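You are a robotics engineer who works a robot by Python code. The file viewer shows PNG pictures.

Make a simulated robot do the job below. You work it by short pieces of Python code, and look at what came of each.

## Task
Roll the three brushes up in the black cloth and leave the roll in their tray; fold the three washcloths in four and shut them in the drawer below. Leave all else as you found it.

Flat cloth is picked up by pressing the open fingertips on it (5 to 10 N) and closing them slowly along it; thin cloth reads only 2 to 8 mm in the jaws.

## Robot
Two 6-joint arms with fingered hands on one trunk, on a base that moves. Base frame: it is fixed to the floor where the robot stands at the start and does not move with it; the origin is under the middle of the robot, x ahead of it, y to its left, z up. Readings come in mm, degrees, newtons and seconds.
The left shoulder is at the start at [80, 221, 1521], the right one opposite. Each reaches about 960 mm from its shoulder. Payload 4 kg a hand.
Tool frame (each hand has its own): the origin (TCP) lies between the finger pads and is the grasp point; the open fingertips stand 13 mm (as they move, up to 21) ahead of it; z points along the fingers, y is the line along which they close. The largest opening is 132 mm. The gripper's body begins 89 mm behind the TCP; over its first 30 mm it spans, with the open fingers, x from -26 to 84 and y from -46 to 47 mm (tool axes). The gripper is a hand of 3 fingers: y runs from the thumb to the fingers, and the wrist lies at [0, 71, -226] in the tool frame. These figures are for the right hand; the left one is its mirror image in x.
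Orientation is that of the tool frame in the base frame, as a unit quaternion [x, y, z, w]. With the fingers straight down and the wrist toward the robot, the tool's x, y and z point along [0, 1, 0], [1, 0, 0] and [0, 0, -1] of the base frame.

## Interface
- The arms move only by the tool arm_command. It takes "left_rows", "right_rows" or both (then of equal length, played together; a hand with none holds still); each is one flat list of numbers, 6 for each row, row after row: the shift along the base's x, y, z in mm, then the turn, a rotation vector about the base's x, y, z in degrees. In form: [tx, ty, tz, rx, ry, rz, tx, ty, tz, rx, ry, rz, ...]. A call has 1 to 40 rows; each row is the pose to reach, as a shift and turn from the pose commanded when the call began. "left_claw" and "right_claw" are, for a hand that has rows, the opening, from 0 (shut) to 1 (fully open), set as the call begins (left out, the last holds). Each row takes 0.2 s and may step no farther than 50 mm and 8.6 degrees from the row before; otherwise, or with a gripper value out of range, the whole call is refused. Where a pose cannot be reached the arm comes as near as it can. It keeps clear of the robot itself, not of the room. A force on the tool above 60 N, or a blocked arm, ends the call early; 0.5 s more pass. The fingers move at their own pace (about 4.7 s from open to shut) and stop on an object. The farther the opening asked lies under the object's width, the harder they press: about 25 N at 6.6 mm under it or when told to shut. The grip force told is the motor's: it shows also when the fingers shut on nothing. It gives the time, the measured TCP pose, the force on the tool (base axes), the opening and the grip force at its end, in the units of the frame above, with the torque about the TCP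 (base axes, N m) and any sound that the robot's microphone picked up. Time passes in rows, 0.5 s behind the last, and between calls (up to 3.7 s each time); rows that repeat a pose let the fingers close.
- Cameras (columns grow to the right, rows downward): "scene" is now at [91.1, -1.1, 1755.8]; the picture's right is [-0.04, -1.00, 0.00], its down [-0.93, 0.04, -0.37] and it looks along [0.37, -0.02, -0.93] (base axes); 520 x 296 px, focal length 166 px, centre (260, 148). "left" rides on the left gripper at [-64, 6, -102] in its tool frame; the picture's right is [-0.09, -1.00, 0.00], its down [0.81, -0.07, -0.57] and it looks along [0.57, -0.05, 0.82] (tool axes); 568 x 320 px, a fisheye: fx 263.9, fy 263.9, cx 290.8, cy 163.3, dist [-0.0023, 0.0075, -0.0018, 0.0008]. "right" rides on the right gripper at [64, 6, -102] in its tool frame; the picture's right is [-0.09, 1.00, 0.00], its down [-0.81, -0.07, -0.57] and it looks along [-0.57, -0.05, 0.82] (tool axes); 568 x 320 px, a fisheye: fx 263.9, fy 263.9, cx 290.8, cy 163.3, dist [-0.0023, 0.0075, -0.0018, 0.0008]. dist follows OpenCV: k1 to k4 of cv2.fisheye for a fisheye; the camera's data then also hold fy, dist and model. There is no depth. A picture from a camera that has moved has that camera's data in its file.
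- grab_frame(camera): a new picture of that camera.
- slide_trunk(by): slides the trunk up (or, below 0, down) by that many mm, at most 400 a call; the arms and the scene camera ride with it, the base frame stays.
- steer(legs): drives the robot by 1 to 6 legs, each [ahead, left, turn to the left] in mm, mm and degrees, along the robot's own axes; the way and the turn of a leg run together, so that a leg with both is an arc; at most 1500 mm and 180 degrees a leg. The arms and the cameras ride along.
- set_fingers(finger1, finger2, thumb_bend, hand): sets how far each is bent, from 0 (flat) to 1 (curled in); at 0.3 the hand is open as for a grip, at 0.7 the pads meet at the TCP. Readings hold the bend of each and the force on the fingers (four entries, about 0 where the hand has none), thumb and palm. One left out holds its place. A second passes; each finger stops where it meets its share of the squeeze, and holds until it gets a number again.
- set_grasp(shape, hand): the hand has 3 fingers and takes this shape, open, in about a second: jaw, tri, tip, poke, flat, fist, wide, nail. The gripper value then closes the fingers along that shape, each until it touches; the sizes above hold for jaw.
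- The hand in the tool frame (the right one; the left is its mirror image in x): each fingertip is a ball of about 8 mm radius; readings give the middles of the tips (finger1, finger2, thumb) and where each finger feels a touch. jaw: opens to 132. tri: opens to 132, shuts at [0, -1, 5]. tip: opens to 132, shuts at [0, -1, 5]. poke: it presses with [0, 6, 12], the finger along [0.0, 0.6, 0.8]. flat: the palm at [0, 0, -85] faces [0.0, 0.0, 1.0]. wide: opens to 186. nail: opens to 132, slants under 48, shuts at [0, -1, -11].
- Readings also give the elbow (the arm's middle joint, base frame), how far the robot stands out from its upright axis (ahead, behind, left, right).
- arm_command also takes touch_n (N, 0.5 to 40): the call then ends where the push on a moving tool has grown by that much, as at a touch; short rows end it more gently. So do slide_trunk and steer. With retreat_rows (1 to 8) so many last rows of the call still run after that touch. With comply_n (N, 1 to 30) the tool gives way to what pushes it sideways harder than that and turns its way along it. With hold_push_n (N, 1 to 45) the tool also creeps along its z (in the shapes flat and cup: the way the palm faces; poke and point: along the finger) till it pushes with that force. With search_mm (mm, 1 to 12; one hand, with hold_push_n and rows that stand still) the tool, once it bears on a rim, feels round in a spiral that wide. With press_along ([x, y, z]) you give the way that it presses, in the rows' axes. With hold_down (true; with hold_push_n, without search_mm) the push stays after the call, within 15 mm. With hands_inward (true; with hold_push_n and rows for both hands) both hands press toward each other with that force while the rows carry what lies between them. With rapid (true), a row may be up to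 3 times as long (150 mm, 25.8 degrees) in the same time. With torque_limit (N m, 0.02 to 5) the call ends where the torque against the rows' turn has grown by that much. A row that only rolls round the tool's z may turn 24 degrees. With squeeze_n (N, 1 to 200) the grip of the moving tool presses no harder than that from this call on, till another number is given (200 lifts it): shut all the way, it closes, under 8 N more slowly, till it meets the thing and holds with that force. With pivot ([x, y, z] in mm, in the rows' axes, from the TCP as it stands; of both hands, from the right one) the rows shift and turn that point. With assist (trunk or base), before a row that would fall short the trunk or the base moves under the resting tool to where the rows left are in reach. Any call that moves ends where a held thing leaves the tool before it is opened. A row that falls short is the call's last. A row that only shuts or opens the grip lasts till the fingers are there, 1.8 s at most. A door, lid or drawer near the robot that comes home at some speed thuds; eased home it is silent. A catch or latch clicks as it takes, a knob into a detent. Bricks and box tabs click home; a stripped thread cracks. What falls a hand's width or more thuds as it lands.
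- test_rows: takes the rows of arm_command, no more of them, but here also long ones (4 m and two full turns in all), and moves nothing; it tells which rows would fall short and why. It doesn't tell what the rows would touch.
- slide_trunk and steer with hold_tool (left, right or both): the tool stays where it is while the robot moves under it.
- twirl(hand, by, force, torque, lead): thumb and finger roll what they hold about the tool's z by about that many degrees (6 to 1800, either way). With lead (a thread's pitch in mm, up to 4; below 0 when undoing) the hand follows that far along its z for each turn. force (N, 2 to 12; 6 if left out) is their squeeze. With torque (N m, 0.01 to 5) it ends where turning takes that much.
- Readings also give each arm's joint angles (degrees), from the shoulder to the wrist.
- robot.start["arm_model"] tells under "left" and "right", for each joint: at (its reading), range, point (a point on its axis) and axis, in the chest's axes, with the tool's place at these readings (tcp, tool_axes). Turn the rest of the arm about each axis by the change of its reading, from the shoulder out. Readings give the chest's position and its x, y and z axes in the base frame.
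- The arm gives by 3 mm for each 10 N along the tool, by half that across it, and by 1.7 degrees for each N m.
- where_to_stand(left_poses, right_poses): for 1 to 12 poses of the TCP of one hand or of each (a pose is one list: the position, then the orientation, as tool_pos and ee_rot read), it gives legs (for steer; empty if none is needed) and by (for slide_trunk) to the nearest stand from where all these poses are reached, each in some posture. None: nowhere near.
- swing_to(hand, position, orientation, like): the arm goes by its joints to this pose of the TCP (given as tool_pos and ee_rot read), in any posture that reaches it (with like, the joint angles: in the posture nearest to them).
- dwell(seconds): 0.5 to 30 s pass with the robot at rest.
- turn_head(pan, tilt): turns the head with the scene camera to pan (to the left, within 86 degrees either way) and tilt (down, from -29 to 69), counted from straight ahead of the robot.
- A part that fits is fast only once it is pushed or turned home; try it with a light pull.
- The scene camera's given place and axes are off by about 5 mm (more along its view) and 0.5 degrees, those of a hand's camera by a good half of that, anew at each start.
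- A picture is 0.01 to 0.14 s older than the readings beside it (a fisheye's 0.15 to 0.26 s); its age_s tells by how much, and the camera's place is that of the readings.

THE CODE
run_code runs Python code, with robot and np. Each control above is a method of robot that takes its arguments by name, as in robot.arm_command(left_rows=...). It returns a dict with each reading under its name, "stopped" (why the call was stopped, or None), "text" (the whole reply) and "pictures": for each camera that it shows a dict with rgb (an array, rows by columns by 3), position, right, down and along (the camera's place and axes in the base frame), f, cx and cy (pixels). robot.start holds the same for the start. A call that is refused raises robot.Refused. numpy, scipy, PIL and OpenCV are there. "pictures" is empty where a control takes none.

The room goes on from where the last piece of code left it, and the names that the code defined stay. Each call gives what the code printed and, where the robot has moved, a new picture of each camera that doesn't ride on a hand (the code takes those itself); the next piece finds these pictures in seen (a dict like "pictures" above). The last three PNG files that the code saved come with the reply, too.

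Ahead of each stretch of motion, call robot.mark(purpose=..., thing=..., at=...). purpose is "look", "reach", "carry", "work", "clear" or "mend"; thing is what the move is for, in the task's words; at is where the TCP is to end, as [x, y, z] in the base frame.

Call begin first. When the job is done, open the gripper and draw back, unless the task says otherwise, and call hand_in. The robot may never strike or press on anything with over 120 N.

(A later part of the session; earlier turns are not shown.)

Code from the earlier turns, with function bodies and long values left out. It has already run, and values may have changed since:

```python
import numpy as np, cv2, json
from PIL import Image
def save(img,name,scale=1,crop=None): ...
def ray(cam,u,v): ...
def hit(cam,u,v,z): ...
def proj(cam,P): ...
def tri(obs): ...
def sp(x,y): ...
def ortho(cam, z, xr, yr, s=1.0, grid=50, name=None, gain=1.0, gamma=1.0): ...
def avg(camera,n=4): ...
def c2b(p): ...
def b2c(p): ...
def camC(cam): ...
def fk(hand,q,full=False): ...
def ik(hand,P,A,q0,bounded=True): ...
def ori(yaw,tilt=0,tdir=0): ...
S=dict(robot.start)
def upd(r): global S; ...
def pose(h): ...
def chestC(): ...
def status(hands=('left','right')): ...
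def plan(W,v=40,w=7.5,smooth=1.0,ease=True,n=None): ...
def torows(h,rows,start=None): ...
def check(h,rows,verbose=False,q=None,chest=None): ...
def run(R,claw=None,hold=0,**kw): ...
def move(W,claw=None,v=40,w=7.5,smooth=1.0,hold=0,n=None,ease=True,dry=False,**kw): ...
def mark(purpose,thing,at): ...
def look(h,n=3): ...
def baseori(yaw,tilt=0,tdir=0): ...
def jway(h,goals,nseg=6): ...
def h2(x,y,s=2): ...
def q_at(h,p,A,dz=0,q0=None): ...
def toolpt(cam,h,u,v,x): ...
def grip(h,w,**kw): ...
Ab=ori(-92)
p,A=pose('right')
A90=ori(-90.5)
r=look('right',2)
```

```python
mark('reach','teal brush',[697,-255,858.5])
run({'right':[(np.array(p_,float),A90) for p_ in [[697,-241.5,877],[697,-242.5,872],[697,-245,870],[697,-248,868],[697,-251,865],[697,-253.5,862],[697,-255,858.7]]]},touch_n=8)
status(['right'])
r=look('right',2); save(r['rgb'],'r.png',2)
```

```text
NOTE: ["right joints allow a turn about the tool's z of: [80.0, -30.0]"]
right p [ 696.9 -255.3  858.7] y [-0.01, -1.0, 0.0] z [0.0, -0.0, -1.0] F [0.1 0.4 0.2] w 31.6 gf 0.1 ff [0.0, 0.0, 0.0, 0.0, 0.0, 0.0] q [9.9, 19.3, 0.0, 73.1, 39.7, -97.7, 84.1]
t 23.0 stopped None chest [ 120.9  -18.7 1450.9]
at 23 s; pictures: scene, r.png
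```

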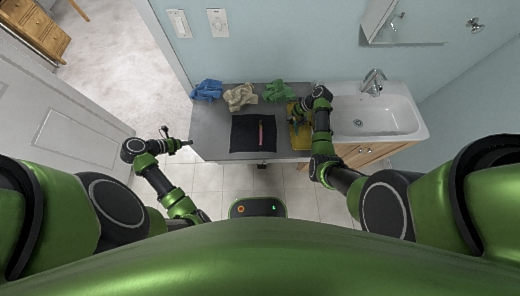

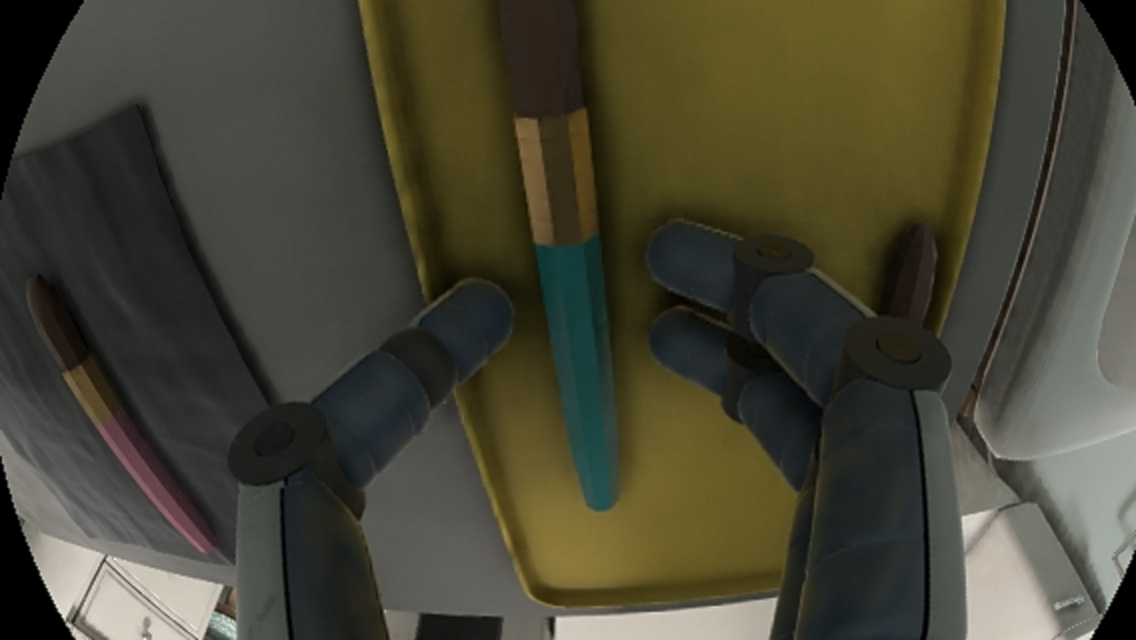

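```python
grip('right',0,squeeze_n=10)
print(S['right_gripper_width'],S['right_finger forces'])
if S['right_gripper_width']>9:
    mark('carry','teal brush',[645,-81,856])
    move({'right':[([696,-254,893],A90),([645,-90,898],Ab),([645,-82,868],Ab),([645,-81,856],Ab)]},v=[22,42,18,8],smooth=.7)
    status(['right'])
    r=look('right',2); save(r['rgb'],'r.png',2)
```

```text
NOTE: ['left_mean force: [0.86, 0.53, -0.45]', 'right_mean force: [0.15, 0.43, 0.44]', 'right_touch: [[10.9, 8.0, 6.2], [-12.5, 9.2, 6.0], [-0.1, -5.0, 4.7]]', "right joints allow a turn about the tool's z of: [80.0, -30.0]"]
10.7 [4.5, 4.8, 0.2, 0.0, 9.2, 0.0]
NOTE: ['right_touch: [[10.9, 8.2, 6.1], [-11.9, 9.5, 5.9], [-0.4, -5.8, 4.9]]', "right joints allow a turn about the tool's z of: [60.0, -50.0]"]
right p [644.8 -80.1 856. ] y [-0.03, -1.0, -0.01] z [-0.0, 0.01, -1.0] F [-0.1 -0.3  0.2] w 10.7 gf 9.6 ff [4.5, 4.5, 0.0, 0.0, 9.4, 0.1] q [-11.0, 10.9, 0.0, 84.2, 39.4, -85.7, 103.1]
t 27.0 stopped None chest [ 120.5  -18.1 1451. ]
at 27 s; pictures: scene, r.png
```

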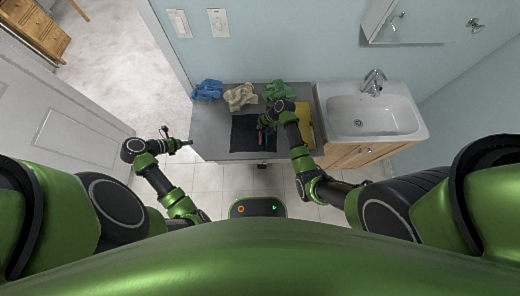

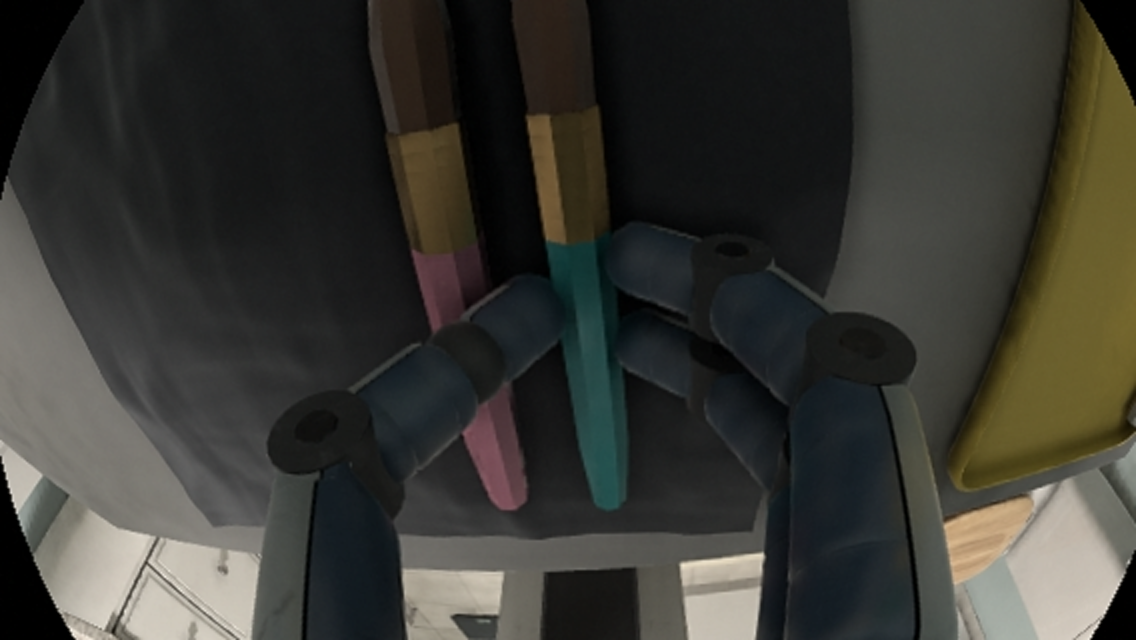

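```python
p,A=pose('right')
mark('clear','teal brush',p+[0,0,25])
run({'right':[(p+[0,-1,.5],A),(p+[0,-1.5,1.5],A),(p+[0,-1.5,12],A)]},claw={'right':20})
mark('reach','white brush',[627,-329,880])
move({'right':[(p+[0,-8,42],A),([627,-322,903],A90),([627,-329,882],A90)]},claw={'right':31},v=[25,42,20],smooth=.8)
status(['right'])
r=look('right',2); save(r['rgb'],'r.png',2)
ortho(r,857,(510,690),(-400,-220),4,name='o.png',grid=10)
```

```text
NOTE: ["right joints allow a turn about the tool's z of: [60.0, -50.0]"]
NOTE: ["right joints allow a turn about the tool's z of: [90.0, -10.0]"]
right p [ 627.1 -330.2  881.8] y [-0.01, -1.0, 0.0] z [-0.0, -0.0, -1.0] F [-0.2  0.3  0.6] w 30.4 gf 0.2 ff [0.0, 0.0, 0.1, 0.0, 0.0, 0.0] q [20.7, 11.5, 0.0, 87.7, 39.8, -109.9, 80.3]
t 30.2 stopped None chest [ 120.5  -18.9 1451. ]
at 30 s; pictures: scene, r.png, o.png
```

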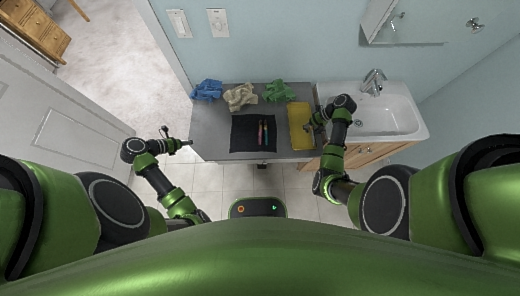

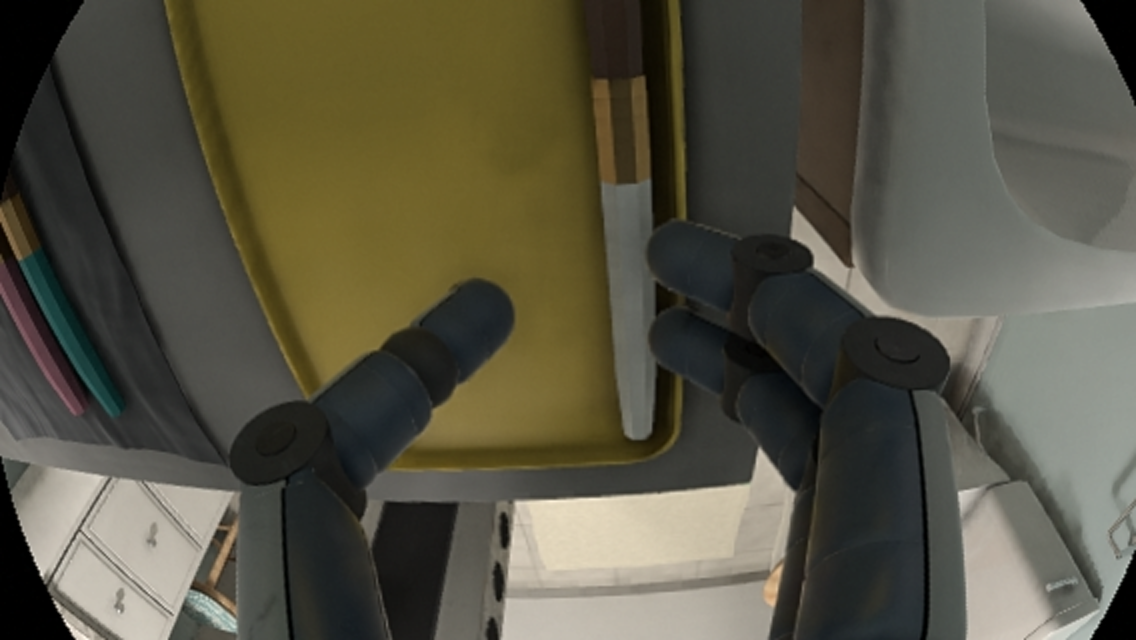

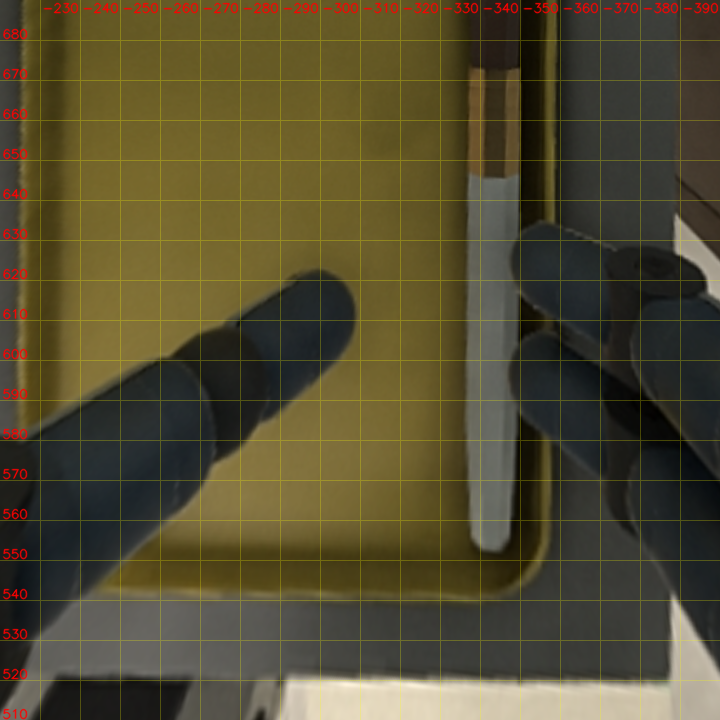

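```python
mark('reach','white brush',[627,-320.5,858.5])
run({'right':[(np.array(p_,float),A90) for p_ in [[627,-332.5,877],[627,-333,872.5],[627,-331,870.3],[627,-328,868.3],[627,-324.5,865],[627,-322,862],[627,-320.5,858.7]]]},touch_n=8)
if not S['stopped']:
    grip('right',0,squeeze_n=10)
status(['right'])
r=look('right',2); save(r['rgb'],'r.png',2)
```

```text
NOTE: ["right joints allow a turn about the tool's z of: [90.0, -10.0]"]
NOTE: ['left_mean force: [0.98, 0.53, -0.43]', 'right_mean force: [-0.28, -0.2, 0.03]', 'right_touch: [[11.2, 6.3, 5.0], [-10.4, 5.6, 5.0], [-1.1, -7.1, 5.3]]', "right joints allow a turn about the tool's z of: [90.0, -10.0]"]
right p [ 627.4 -320.   858.8] y [-0.01, -1.0, -0.0] z [0.0, 0.0, -1.0] F [-0.4  0.1 -0.2] w 10.1 gf 9.9 ff [4.3, 4.5, 0.0, 0.1, 8.1, 0.1] q [19.7, 11.0, 0.0, 84.6, 39.5, -106.3, 78.8]
t 33.8 stopped None chest [ 120.5  -18.9 1451. ]
at 34 s; pictures: scene, r.png
```

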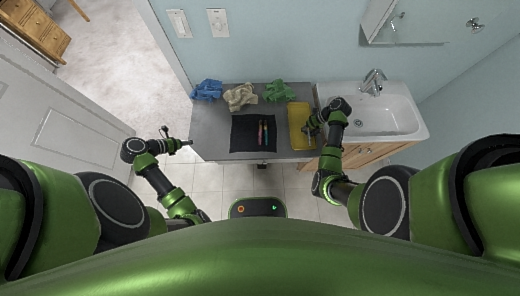

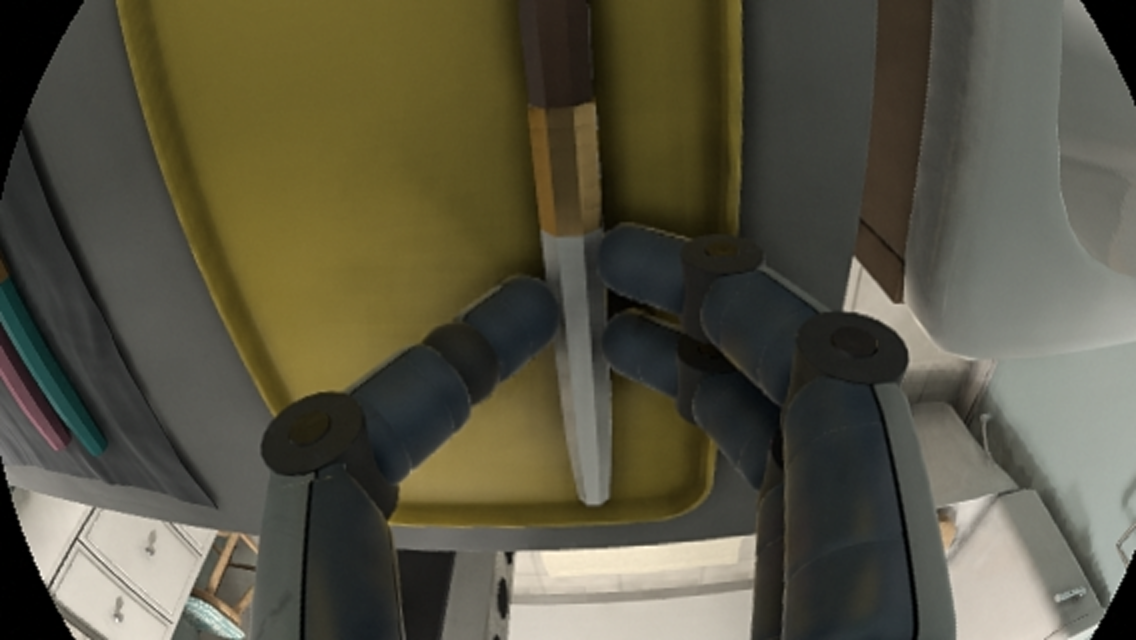

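```python
mark('carry','white brush',[644,-106,856])
move({'right':[([628,-318,893],A90),([644,-116,898],Ab),([644,-108,868],Ab),([644,-106,856],Ab)]},v=[22,42,18,8],smooth=.7)
status(['right'])
p,A=pose('right')
mark('clear','white brush',p+[0,0,25])
run({'right':[(p+[0,-1,.5],A),(p+[0,-1.5,1.5],A),(p+[0,-1.5,12],A)]},claw={'right':20})
AL=ori(88)
W={'right':[(p+[0,-4,40],A),([700,-125,905],Ab),([746,-140,885],Ab)],
   'left':[([548,200,945],ori(96,18)),([550,20,930],ori(90,6)),([549,-128,885],AL)]}
R_=move(W,dry=True)
```

```text
NOTE: ['right_touch: [[12.5, 6.3, 4.7], [-10.3, 6.3, 4.7], [-0.1, -7.9, 6.0]]', "right joints allow a turn about the tool's z of: [60.0, -50.0]"]
right p [ 644.3 -105.6  856.1] y [-0.03, -1.0, 0.0] z [-0.0, -0.0, -1.0] F [ 0.1 -0.1  0.1] w 10.1 gf 10.3 ff [4.3, 4.6, 0.1, 0.0, 7.9, 0.1] q [-8.1, 9.9, 0.0, 85.6, 39.1, -87.6, 101.3]
t 36.4 stopped None chest [ 120.6  -18.1 1451. ]
NOTE: ["right joints allow a turn about the tool's z of: [60.0, -40.0]"]
IK right 0.0 [ -3.   26.8   0.   65.8  39.8 -88.7  95.5] 13
IK left 0.0 [-36.3   8.9   0.   91.5  33.  -77.4 123.5] 13
every row is in reach
left fingertips at the last pose, as now bent (base frame): [[562.0, 92.0, 881.0], [539.0, 86.0, 881.0], [572.0, 15.0, 882.0]]
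right fingertips at the last pose, as now bent (base frame): [[769.0, 90.0, 881.0], [746.0, 83.0, 881.0], [747.0, 121.0, 882.0]]
at 38 s; pictures: scene
```

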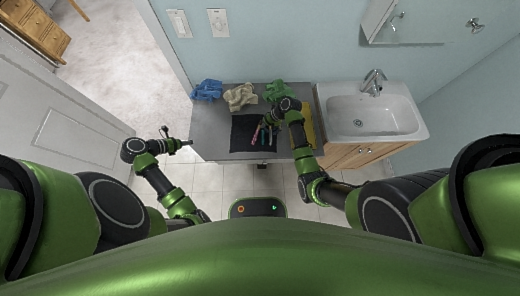

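```python
r=look('right',2); save(r['rgb'],'r.png',2)
l=look('left',2); save(l['rgb'],'l.png',2)
s=look('scene',4); ortho(s,848,(480,860),(-260,200),2.5,name='o.png',gamma=.7)
```

```text
at 38 s; pictures: r.png, l.png, o.png
```

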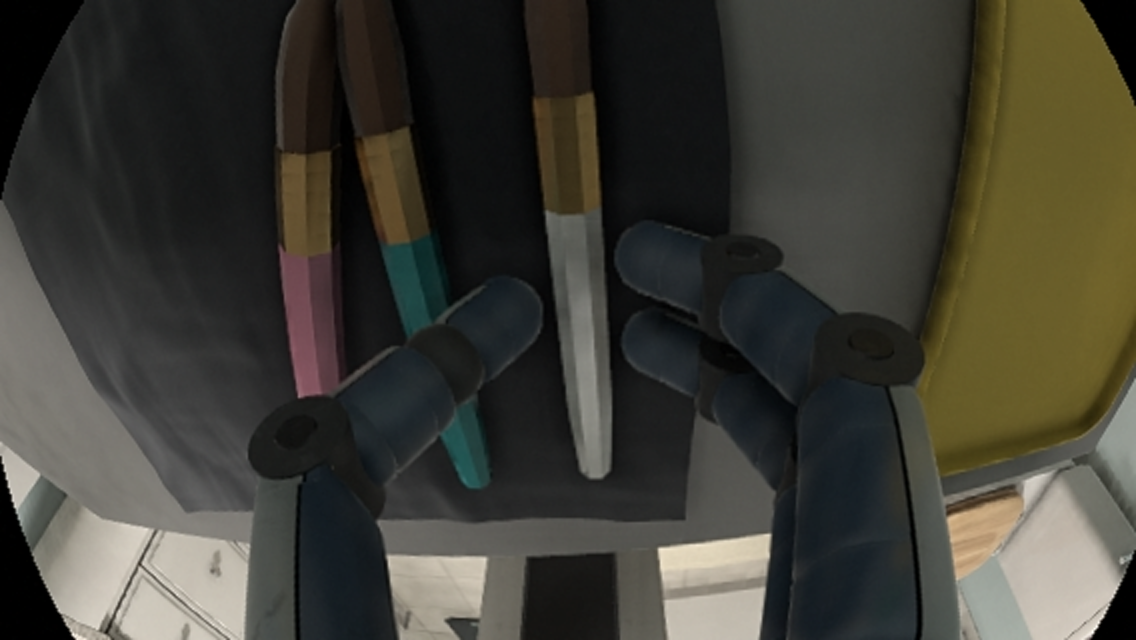

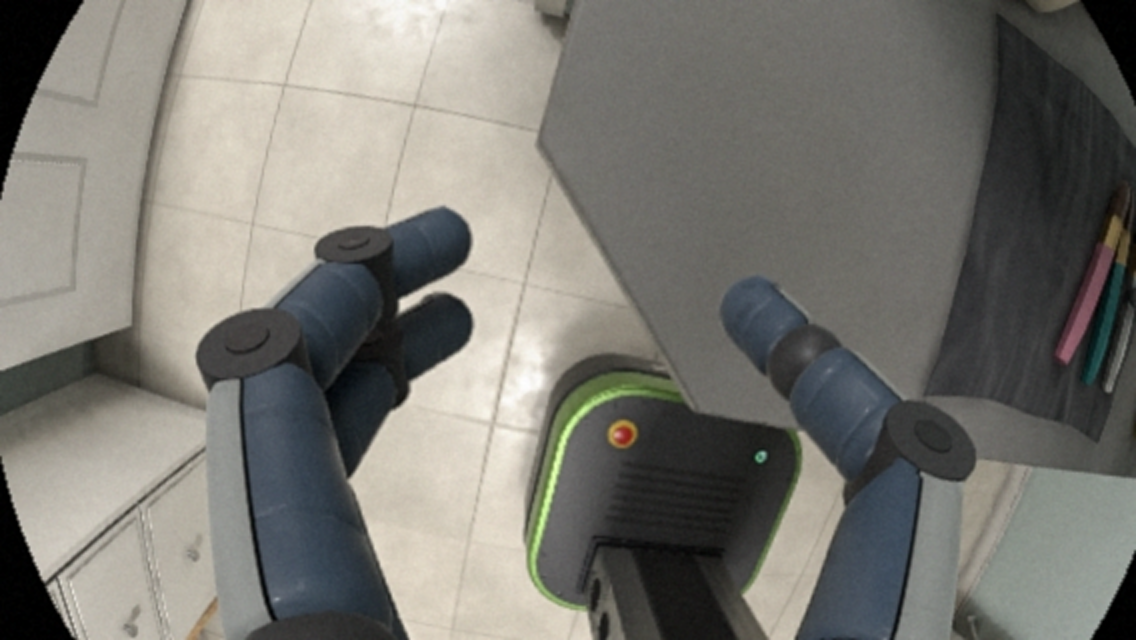

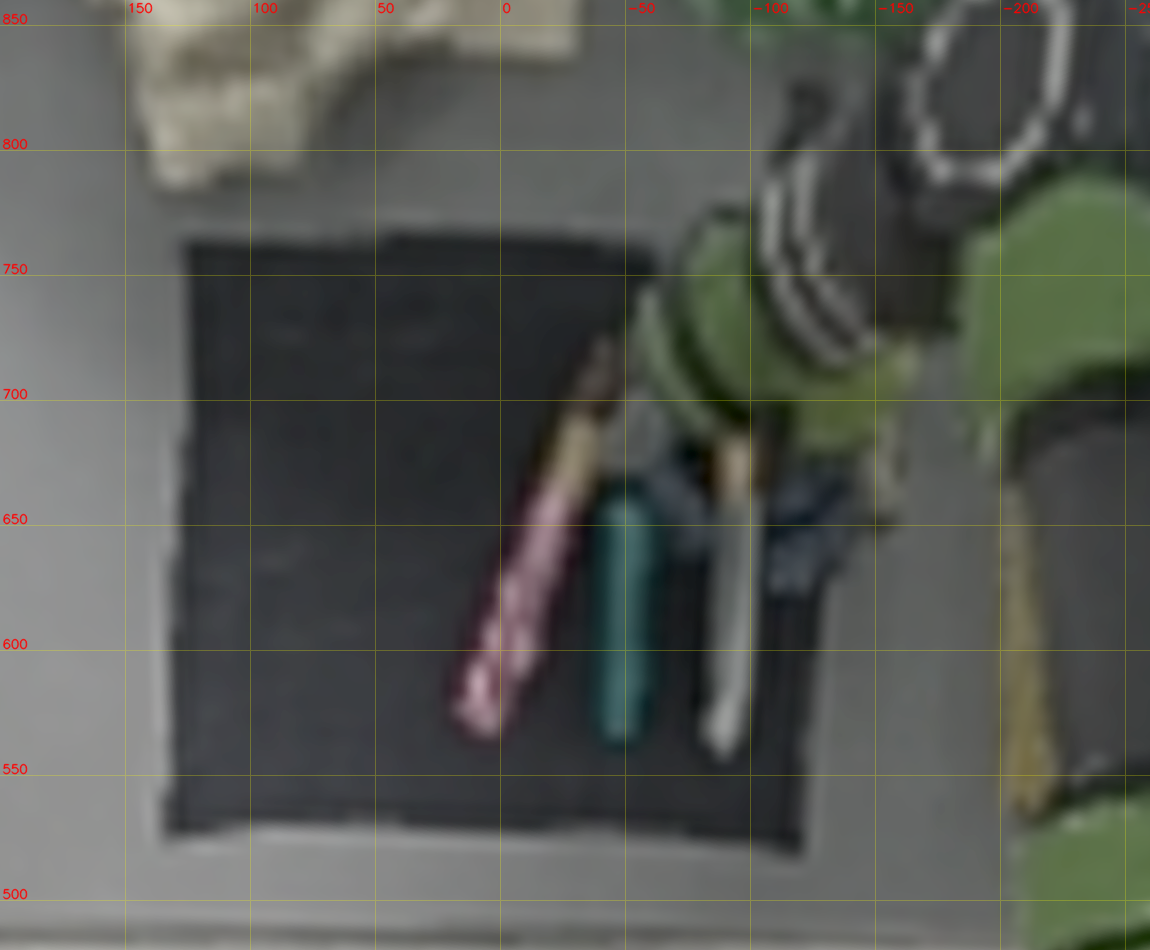

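```python
p,A=pose('right')
mark('mend','brushes',[642,-67,857])
run({'right':[(p+[0,2,8],A),(p+[0,8,18],A)]+[(np.array([642,b_,z_]),Ab) for b_,z_ in[(-90,892),(-83,894),(-77,894),(-72,893),(-69,891),(-67,888),(-67,884),(-67,880),(-67,878)]]},claw={'right':106})
status(['right']); print(S['right_fingertips'])
r=look('right',2); save(r['rgb'],'r.png',2)
```

```text
NOTE: ["right joints allow a turn about the tool's z of: [60.0, -50.0]"]
right p [642.5 -66.5 878.4] y [-0.03, -1.0, 0.0] z [-0.0, -0.0, -1.0] F [ 0.   0.3 -0.1] w 107.3 gf 0.1 ff [0.0, 0.0, 0.1, 0.0, 0.0, 0.1] q [-13.1, 10.8, 0.0, 88.1, 38.2, -87.2, 107.2]
t 40.1 stopped None chest [ 120.6  -18.1 1451. ]
[[11.8, 61.3, 5.9], [-12.0, 61.5, 4.9], [0.4, -61.7, 3.5]]
at 40 s; pictures: scene, r.png
```

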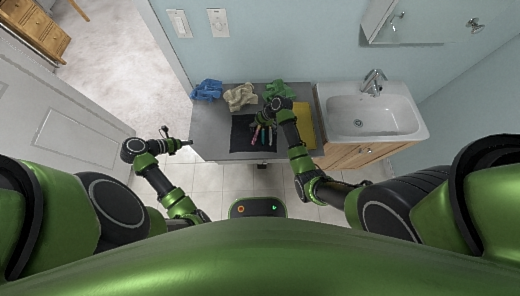

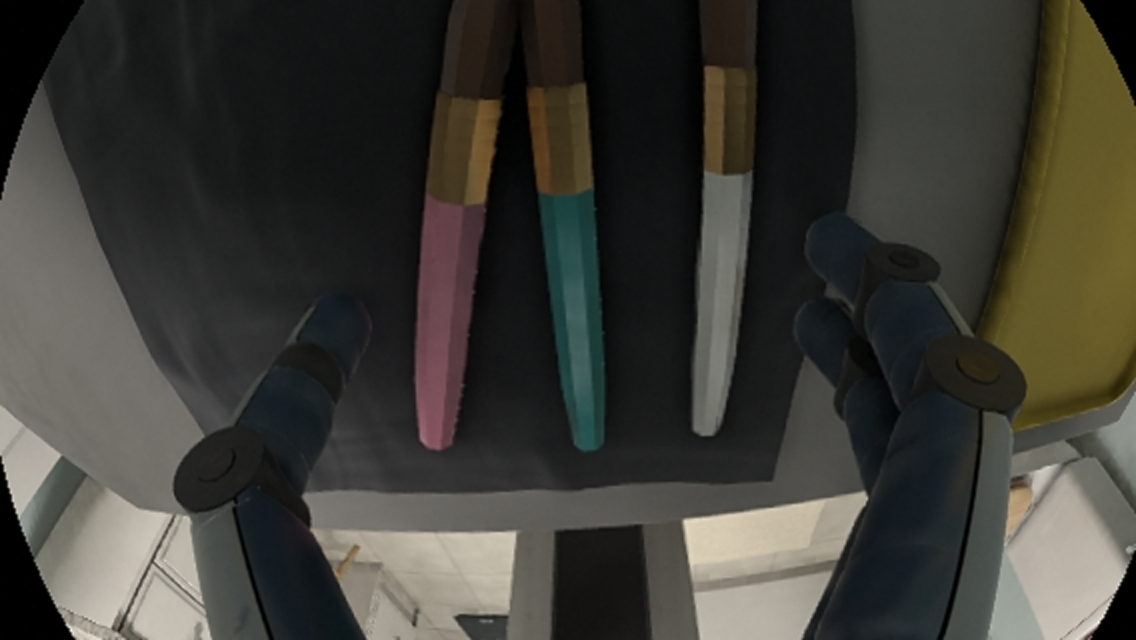

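```python
move({'right':[([640,-68,857],Ab)]},v=10,ease=False)
grip('right',36,squeeze_n=3)
status(['right']); print(S['right_fingertips'])
r=look('right',2); save(r['rgb'],'r.png',2)
```

```text
NOTE: ["right joints allow a turn about the tool's z of: [60.0, -50.0]"]
NOTE: ['left_mean force: [1.0, 0.51, -0.39]', 'right_mean force: [-0.07, -0.12, 0.3]', 'right_touch: [[11.7, 23.3, 9.3], [-10.6, 21.9, 9.5], [0.6, -21.2, 4.8]]', "right joints allow a turn about the tool's z of: [60.0, -50.0]"]
right p [639.6 -68.8 857.5] y [-0.03, -1.0, -0.0] z [0.0, 0.0, -1.0] F [-0.1 -0.4  1.1] w 39.7 gf 3.2 ff [1.2, 1.4, 0.0, 0.0, 2.1, 0.0] q [-12.7, 10.2, 0.0, 85.2, 38.9, -84.7, 104.8]
t 42.8 stopped None chest [ 120.4  -18.1 1451. ]
[[11.9, 27.4, 5.3], [-11.8, 27.9, 4.4], [0.2, -28.2, 4.3]]
at 43 s; pictures: scene, r.png
```

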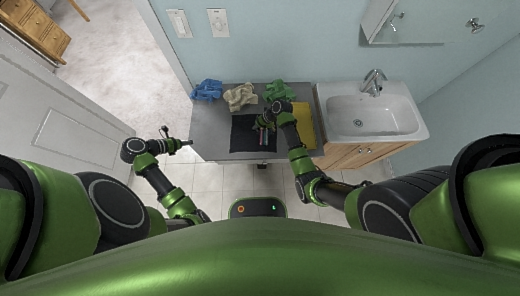

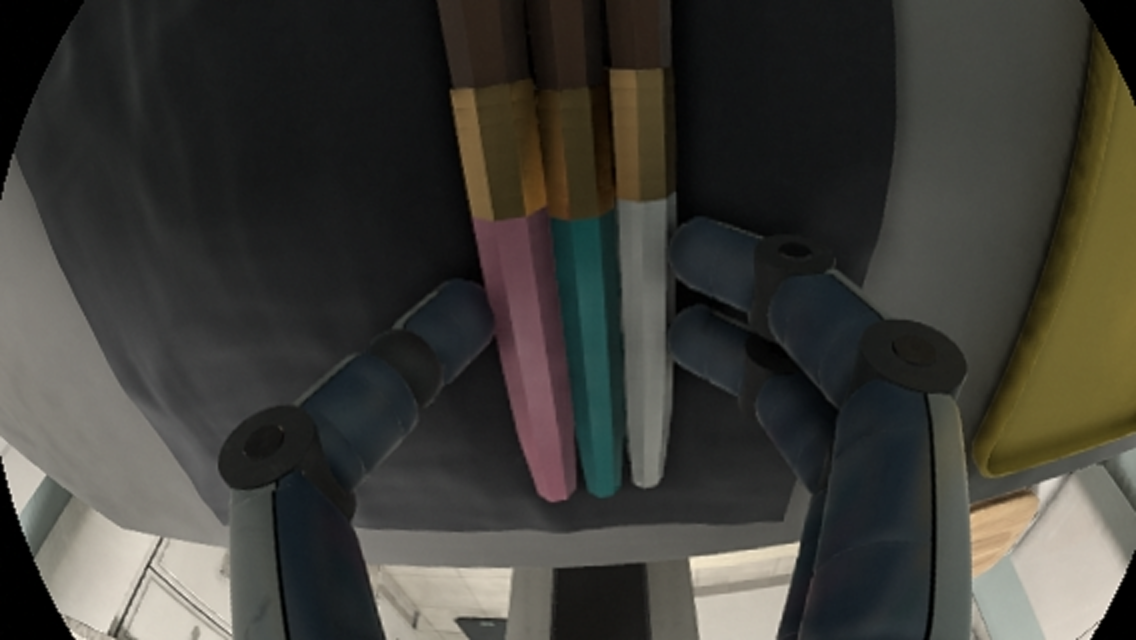

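```python
p,A=pose('right')
mark('clear','brushes',p+[0,0,30])
run({'right':[(p+[0,0,.5],A),(p+[0,0,1],A),(p+[0,0,8],A),(p+[0,0,20],A)]},claw={'right':50},squeeze_n=12)
W={'right':[([690,-110,900],Ab),([730,-127,895],Ab),([733,-128,880],Ab)],
   'left':[([548,180,945],ori(96,16)),([552,-70,915],ori(89,3)),([555,-119,880],AL)]}
mark('reach','black cloth',[733,-128,880])
move(W,claw={'right':26,'left':26},v=[42,42,25])
status()
r=look('right',3); save(r['rgb'],'r.png',2)
l=look('left',3); save(l['rgb'],'l.png',2)
a_=ortho(r,841,(490,790),(-200,0),3,name='o.png',grid=10,gamma=.7)
b_=ortho(l,841,(490,790),(-200,0),3,name='o2.png',grid=10,gamma=.7)
Image.fromarray(np.hstack([np.array(Image.open('o.png')),np.array(Image.open('o2.png'))])).save('o3.png')
save(r['rgb'],'r.png',2);save(l['rgb'],'l.png',2)
```

```text
NOTE: ["right joints allow a turn about the tool's z of: [60.0, -50.0]"]
NOTE: ["left joints allow a turn about the tool's z of: [60.0, -40.0]", "right joints allow a turn about the tool's z of: [70.0, -60.0]"]
left p [ 554.7 -120.   880.5] y [0.03, 1.0, 0.0] z [-0.0, 0.0, -1.0] F [ 0.3  0.6 -0.3] w 24.9 gf 0.1 ff [0.0, 0.1, 0.0, 0.0, 0.0, 0.0] q [-35.3, 8.5, 0.0, 91.4, 33.1, -77.6, 122.7]
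right p [ 732.8 -128.7  879.9] y [-0.03, -1.0, 0.0] z [-0.0, -0.0, -1.0] F [-0.3 -0.5  0.2] w 25.8 gf 0.0 ff [0.1, 0.0, 0.0, 0.0, 0.0, 0.0] q [-4.4, 24.1, 0.0, 69.4, 39.6, -88.6, 97.2]
t 48.2 stopped None chest [ 121.6  -19.4 1451. ]
at 48 s; pictures: scene, o3.png, r.png, l.png
```

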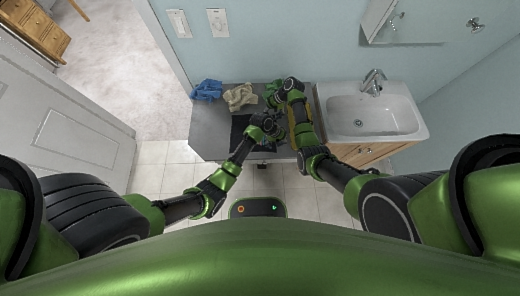

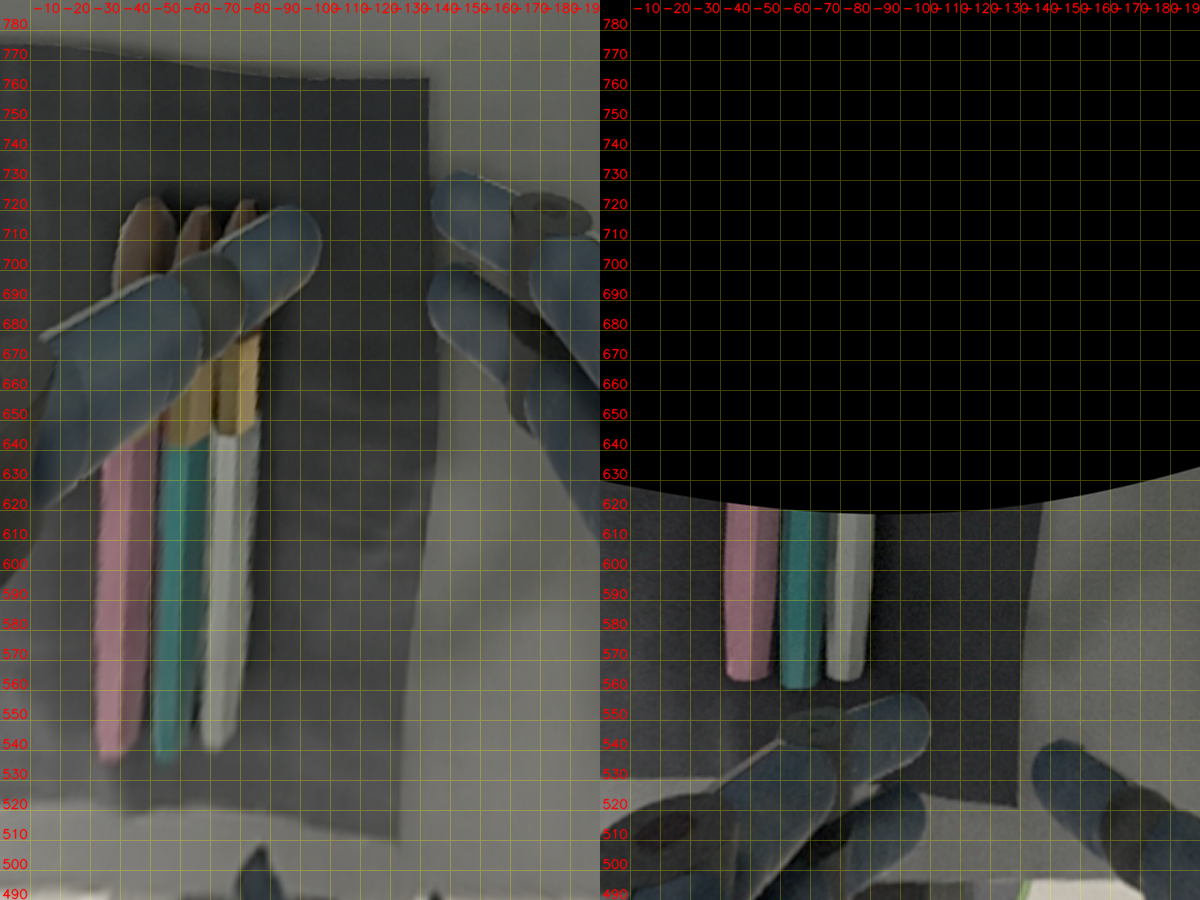

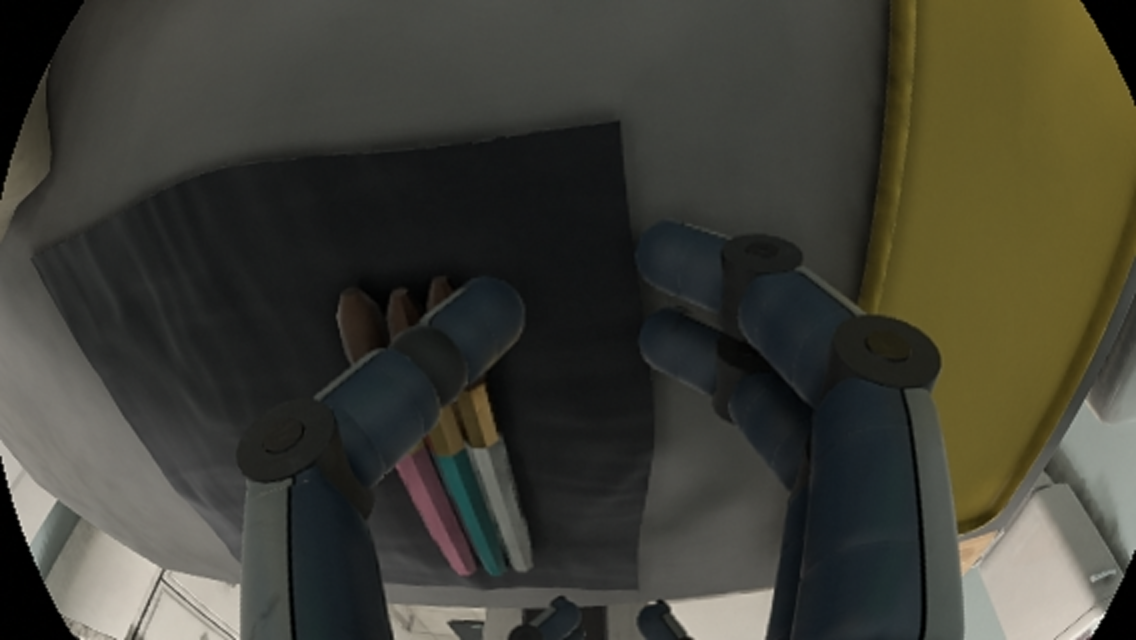

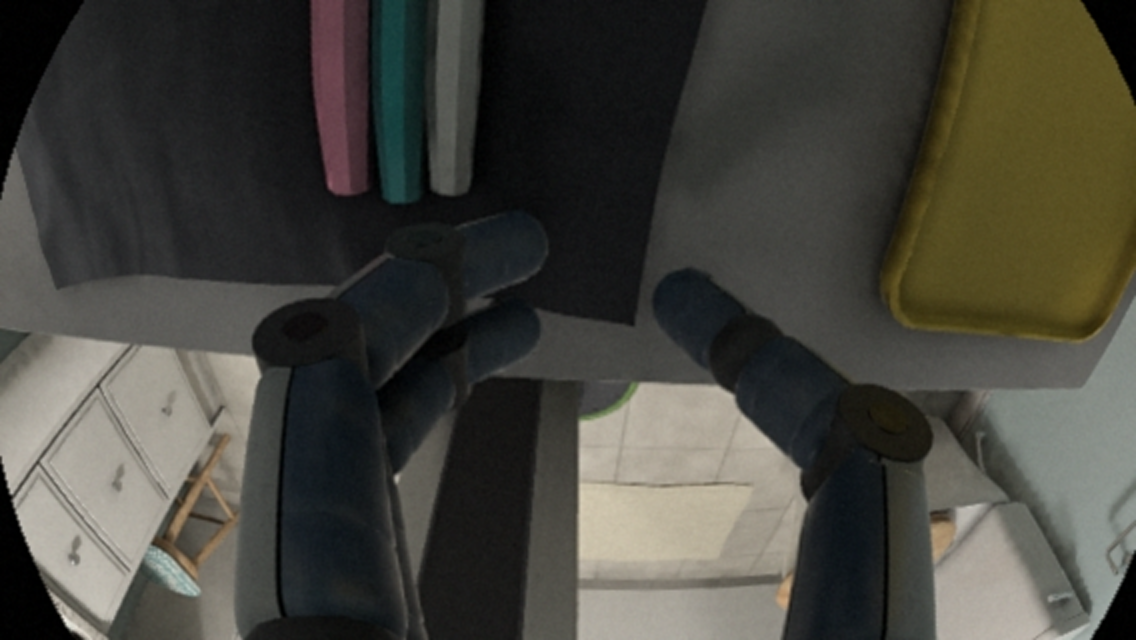

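```python
mark('reach','black cloth',[733,-127,854])
move({'right':[([733,-127,858],Ab)],'left':[([555,-124,858],AL)]},v=11,ease=False)
run({h:[pose(h)]*4 for h in('left','right')},hold_push_n=6)
status(); 
mark('work','black cloth',[733,-127,854])
run({h:[pose(h)]*9 for h in('left','right')},claw={'left':0,'right':0},hold_push_n=6,squeeze_n=7.5)
status(); print(S['left_fingertips'],S['right_fingertips'])
r=look('right',3); l=look('left',3)
def gsave(c,name,s=2,gamma=.7,crop=None):
    save((255*(c['rgb']/255.)**gamma).astype(np.uint8),name,s,crop)
gsave(r,'r.png');gsave(l,'l.png')
```

```text
NOTE: ["left joints allow a turn about the tool's z of: [70.0, -40.0]", "right joints allow a turn about the tool's z of: [70.0, -150.0]"]
NOTE: ['left_mean force: [-0.21, 0.64, 3.88]', 'left_touch: [-, -, [0.3, -22.6, 14.9]]', 'right_mean force: [-0.2, -0.39, 3.59]', 'right_touch: [[10.7, 19.1, 15.0], [-11.8, 20.7, 14.8], -]', "left joints allow a turn about the tool's z of: [70.0, -40.0]", "right joints allow a turn about the tool's z of: [70.0, -150.0]"]
left p [ 555.6 -124.4  854.4] y [0.04, 1.0, -0.0] z [0.0, -0.0, -1.0] F [-0.3  0.9  6.6] w 26.4 gf 0.0 ff [0.1, 0.0, 0.0, 0.1, 2.4, 0.1] q [-35.4, 9.0, 0.0, 86.2, 34.3, -73.5, 119.5]
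right p [ 733.3 -126.7  854. ] y [-0.03, -1.0, 0.0] z [0.0, 0.0, -1.0] F [-1.4  0.3  7.4] w 25.8 gf 0.1 ff [1.6, 1.0, 0.0, 0.0, 0.0, 0.0] q [-4.5, 24.9, 0.0, 63.7, 39.9, -84.6, 94.1]
t 50.7 stopped None chest [ 119.7  -19.  1451.1]
NOTE: ['left_mean force: [0.84, 0.19, 5.75]', 'right_mean force: [-0.92, -0.95, 5.73]', 'right_touch: [[10.9, 1.9, 14.4], [-10.7, 2.6, 12.5], [-0.3, -6.3, 12.2]]', "left joints allow a turn about the tool's z of: [70.0, -40.0]", "right joints allow a turn about the tool's z of: [70.0, -150.0]"]
left p [ 555.9 -124.4  855.3] y [0.04, 1.0, -0.01] z [0.0, -0.01, -1.0] F [ 1.8 -0.1  6.4] w 0.0 gf 7.7 ff [0.0, 0.1, 0.1, 0.0, 0.0, 0.0] q [-35.4, 8.9, 0.0, 86.6, 34.3, -73.6, 119.5]
right p [ 733.8 -127.   854.6] y [-0.03, -1.0, 0.0] z [-0.0, -0.0, -1.0] F [-2.1 -0.5  7.4] w 0.0 gf 7.4 ff [3.4, 0.9, 0.1, 0.1, 1.6, 0.0] q [-4.5, 24.9, 0.0, 63.8, 39.8, -84.7, 94.2]
t 54.8 stopped None chest [ 120.   -19.2 1451.1]
[[-12.4, 3.9, 6.4], [11.9, 2.8, 4.9], [-0.2, -4.1, 4.9]] [[11.6, 4.4, 5.9], [-11.4, 3.5, 6.2], [0.1, -6.8, 5.7]]
at 55 s; pictures: scene, r.png, l.png
```

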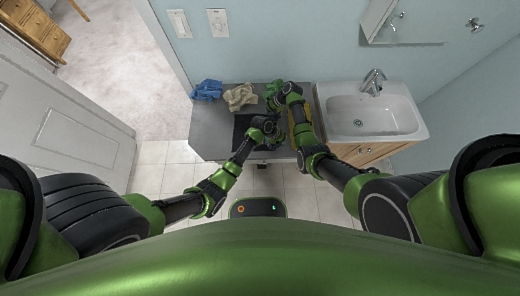

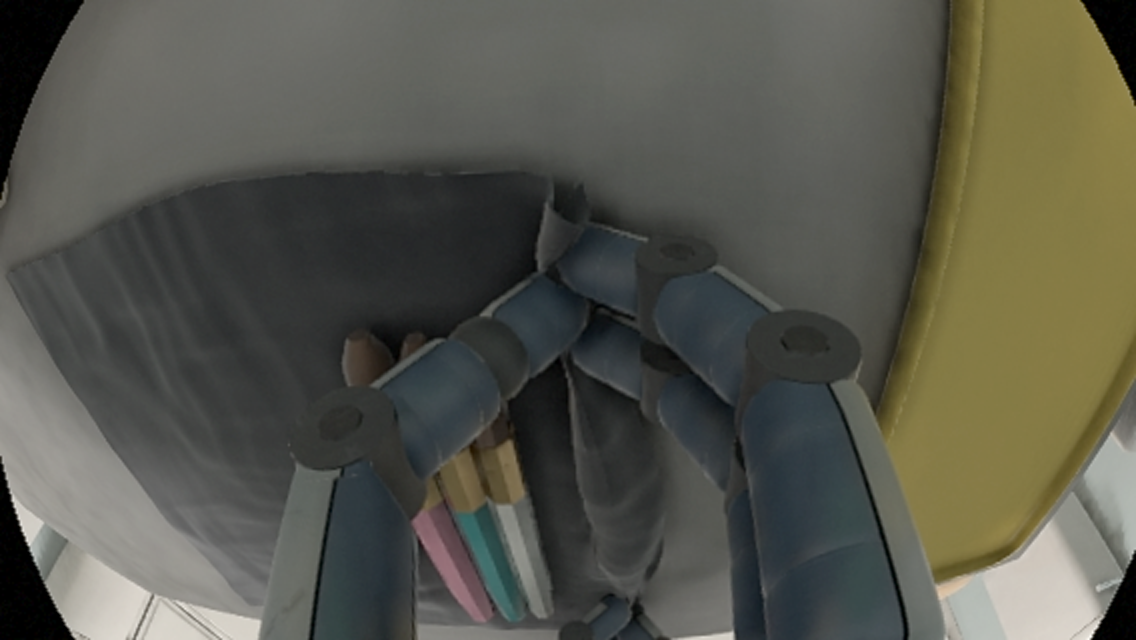

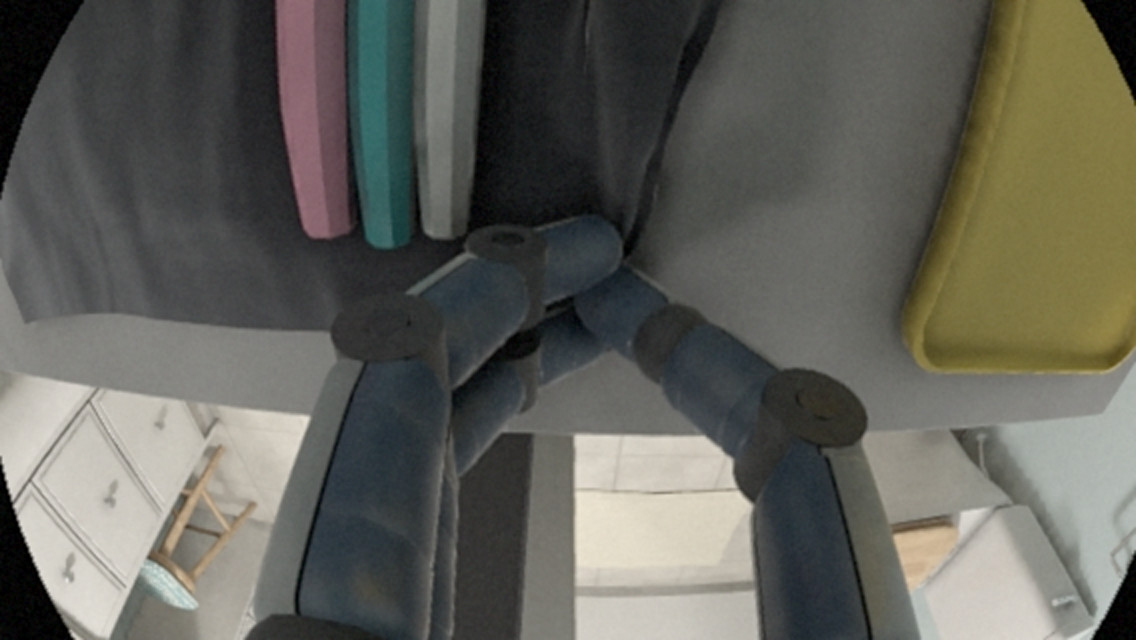

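```python
pr,Ar=pose('right');pl,Al=pose('left')
mark('work','black cloth',[733,-45,872])
move({'right':[([733.5,-123,868],ori(-92,3,-90)),([733.5,-113,880],ori(-92,10,-90))],'left':[([555.5,-120,868],ori(88,3,-90)),([555.5,-110,880],ori(88,10,-90))]},v=9,w=4,squeeze_n=15,claw={'left':0,'right':0})
status(); print(S['left_fingertips'],S['right_fingertips'])
r=look('right',3); l=look('left',3)
gsave(r,'r.png');gsave(l,'l.png')
```

```text
NOTE: ["left joints allow a turn about the tool's z of: [70.0, -40.0]", "right joints allow a turn about the tool's z of: [60.0, -100.0]"]
left p [ 554.9 -109.3  877.1] y [0.03, 0.98, -0.17] z [-0.0, -0.17, -0.98] F [-0.7  0.9 -1. ] w 0.0 gf 14.7 ff [0.0, 0.0, 0.0, 0.1, 0.0, 0.1] q [-29.6, 4.5, 0.0, 93.2, 44.7, -74.4, 114.2]
right p [ 733.1 -113.   877. ] y [-0.04, -0.98, 0.17] z [-0.0, -0.17, -0.99] F [ 0.2 -0.9 -1. ] w 0.0 gf 14.7 ff [0.1, 0.0, 0.0, 0.1, 0.1, 0.1] q [-10.1, 25.3, 0.0, 68.5, 29.4, -86.7, 102.5]
t 56.2 stopped None chest [ 121.5  -18.9 1451. ]
[[-12.0, 3.4, 4.7], [11.9, 2.8, 4.9], [0.2, -2.1, 4.5]] [[11.6, 4.4, 5.9], [-11.4, 3.5, 6.2], [-0.3, -7.5, 3.6]]
at 56 s; pictures: scene, r.png, l.png
```

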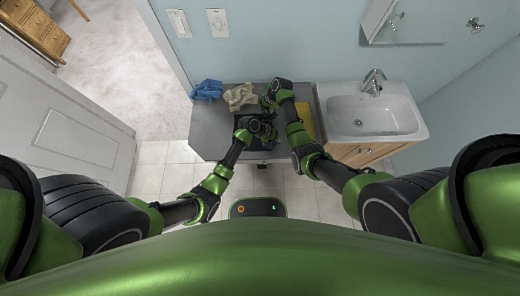

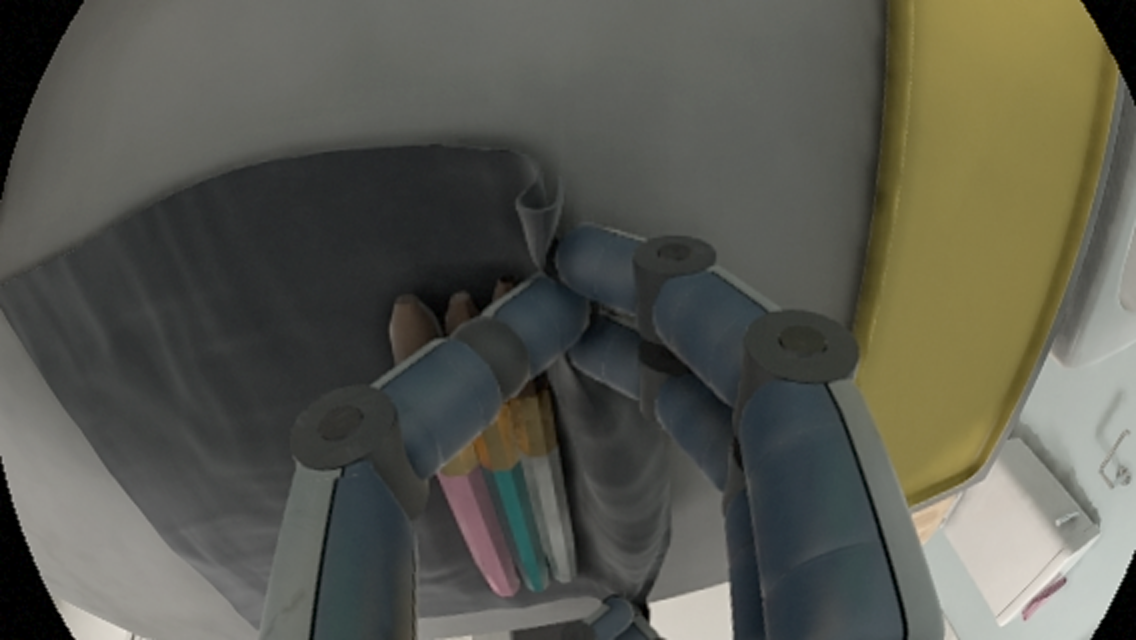

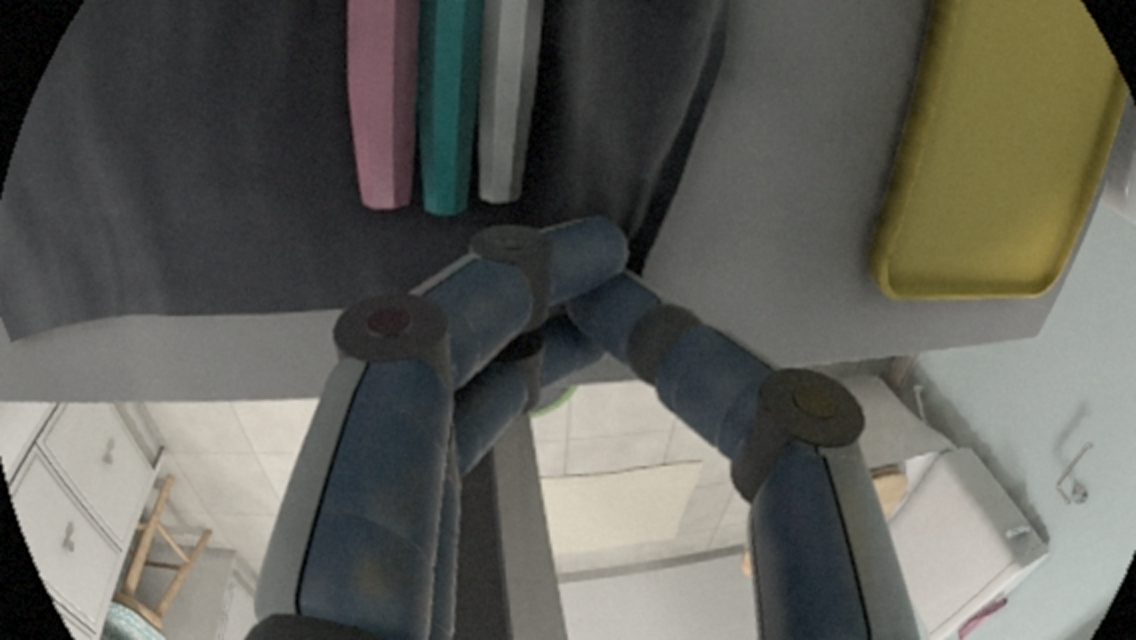

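```python
W={'right':[([735,-92,881],ori(-92,20,-90)),([735.5,-62,877],ori(-92,30,-90)),([735.5,-42,873],ori(-92,35,-90))],
   'left':[([553.5,-88,881],ori(88,20,-90)),([553,-57,877],ori(88,30,-90)),([553,-37,873],ori(88,35,-90))]}
move(W,v=9,w=4)
status()
r=look('right',3); l=look('left',3)
gsave(r,'r.png');gsave(l,'l.png')
```

```text
NOTE: ["left joints allow a turn about the tool's z of: [60.0, -70.0]", "right joints allow a turn about the tool's z of: [50.0, -20.0]"]
left p [553.  -36.1 873.3] y [0.03, 0.82, -0.57] z [0.0, -0.57, -0.82] F [ 0.1  1.5 -0.4] w 0.0 gf 2.9 ff [0.0, 0.0, 0.0, 0.0, 0.0, 0.0] q [-8.5, -3.0, 0.0, 90.1, 74.9, -82.2, 87.8]
right p [735.8 -40.8 873.1] y [-0.04, -0.82, 0.57] z [0.01, -0.57, -0.82] F [-1.3 -0.6 -1.7] w 0.0 gf 14.8 ff [0.0, 0.0, 0.0, 0.0, 0.0, 0.0] q [-26.9, 38.1, 0.0, 44.9, 3.6, -79.2, 118.1]
t 59.1 stopped None chest [ 121.4  -18.1 1451. ]
at 59 s; pictures: scene, r.png, l.png
```

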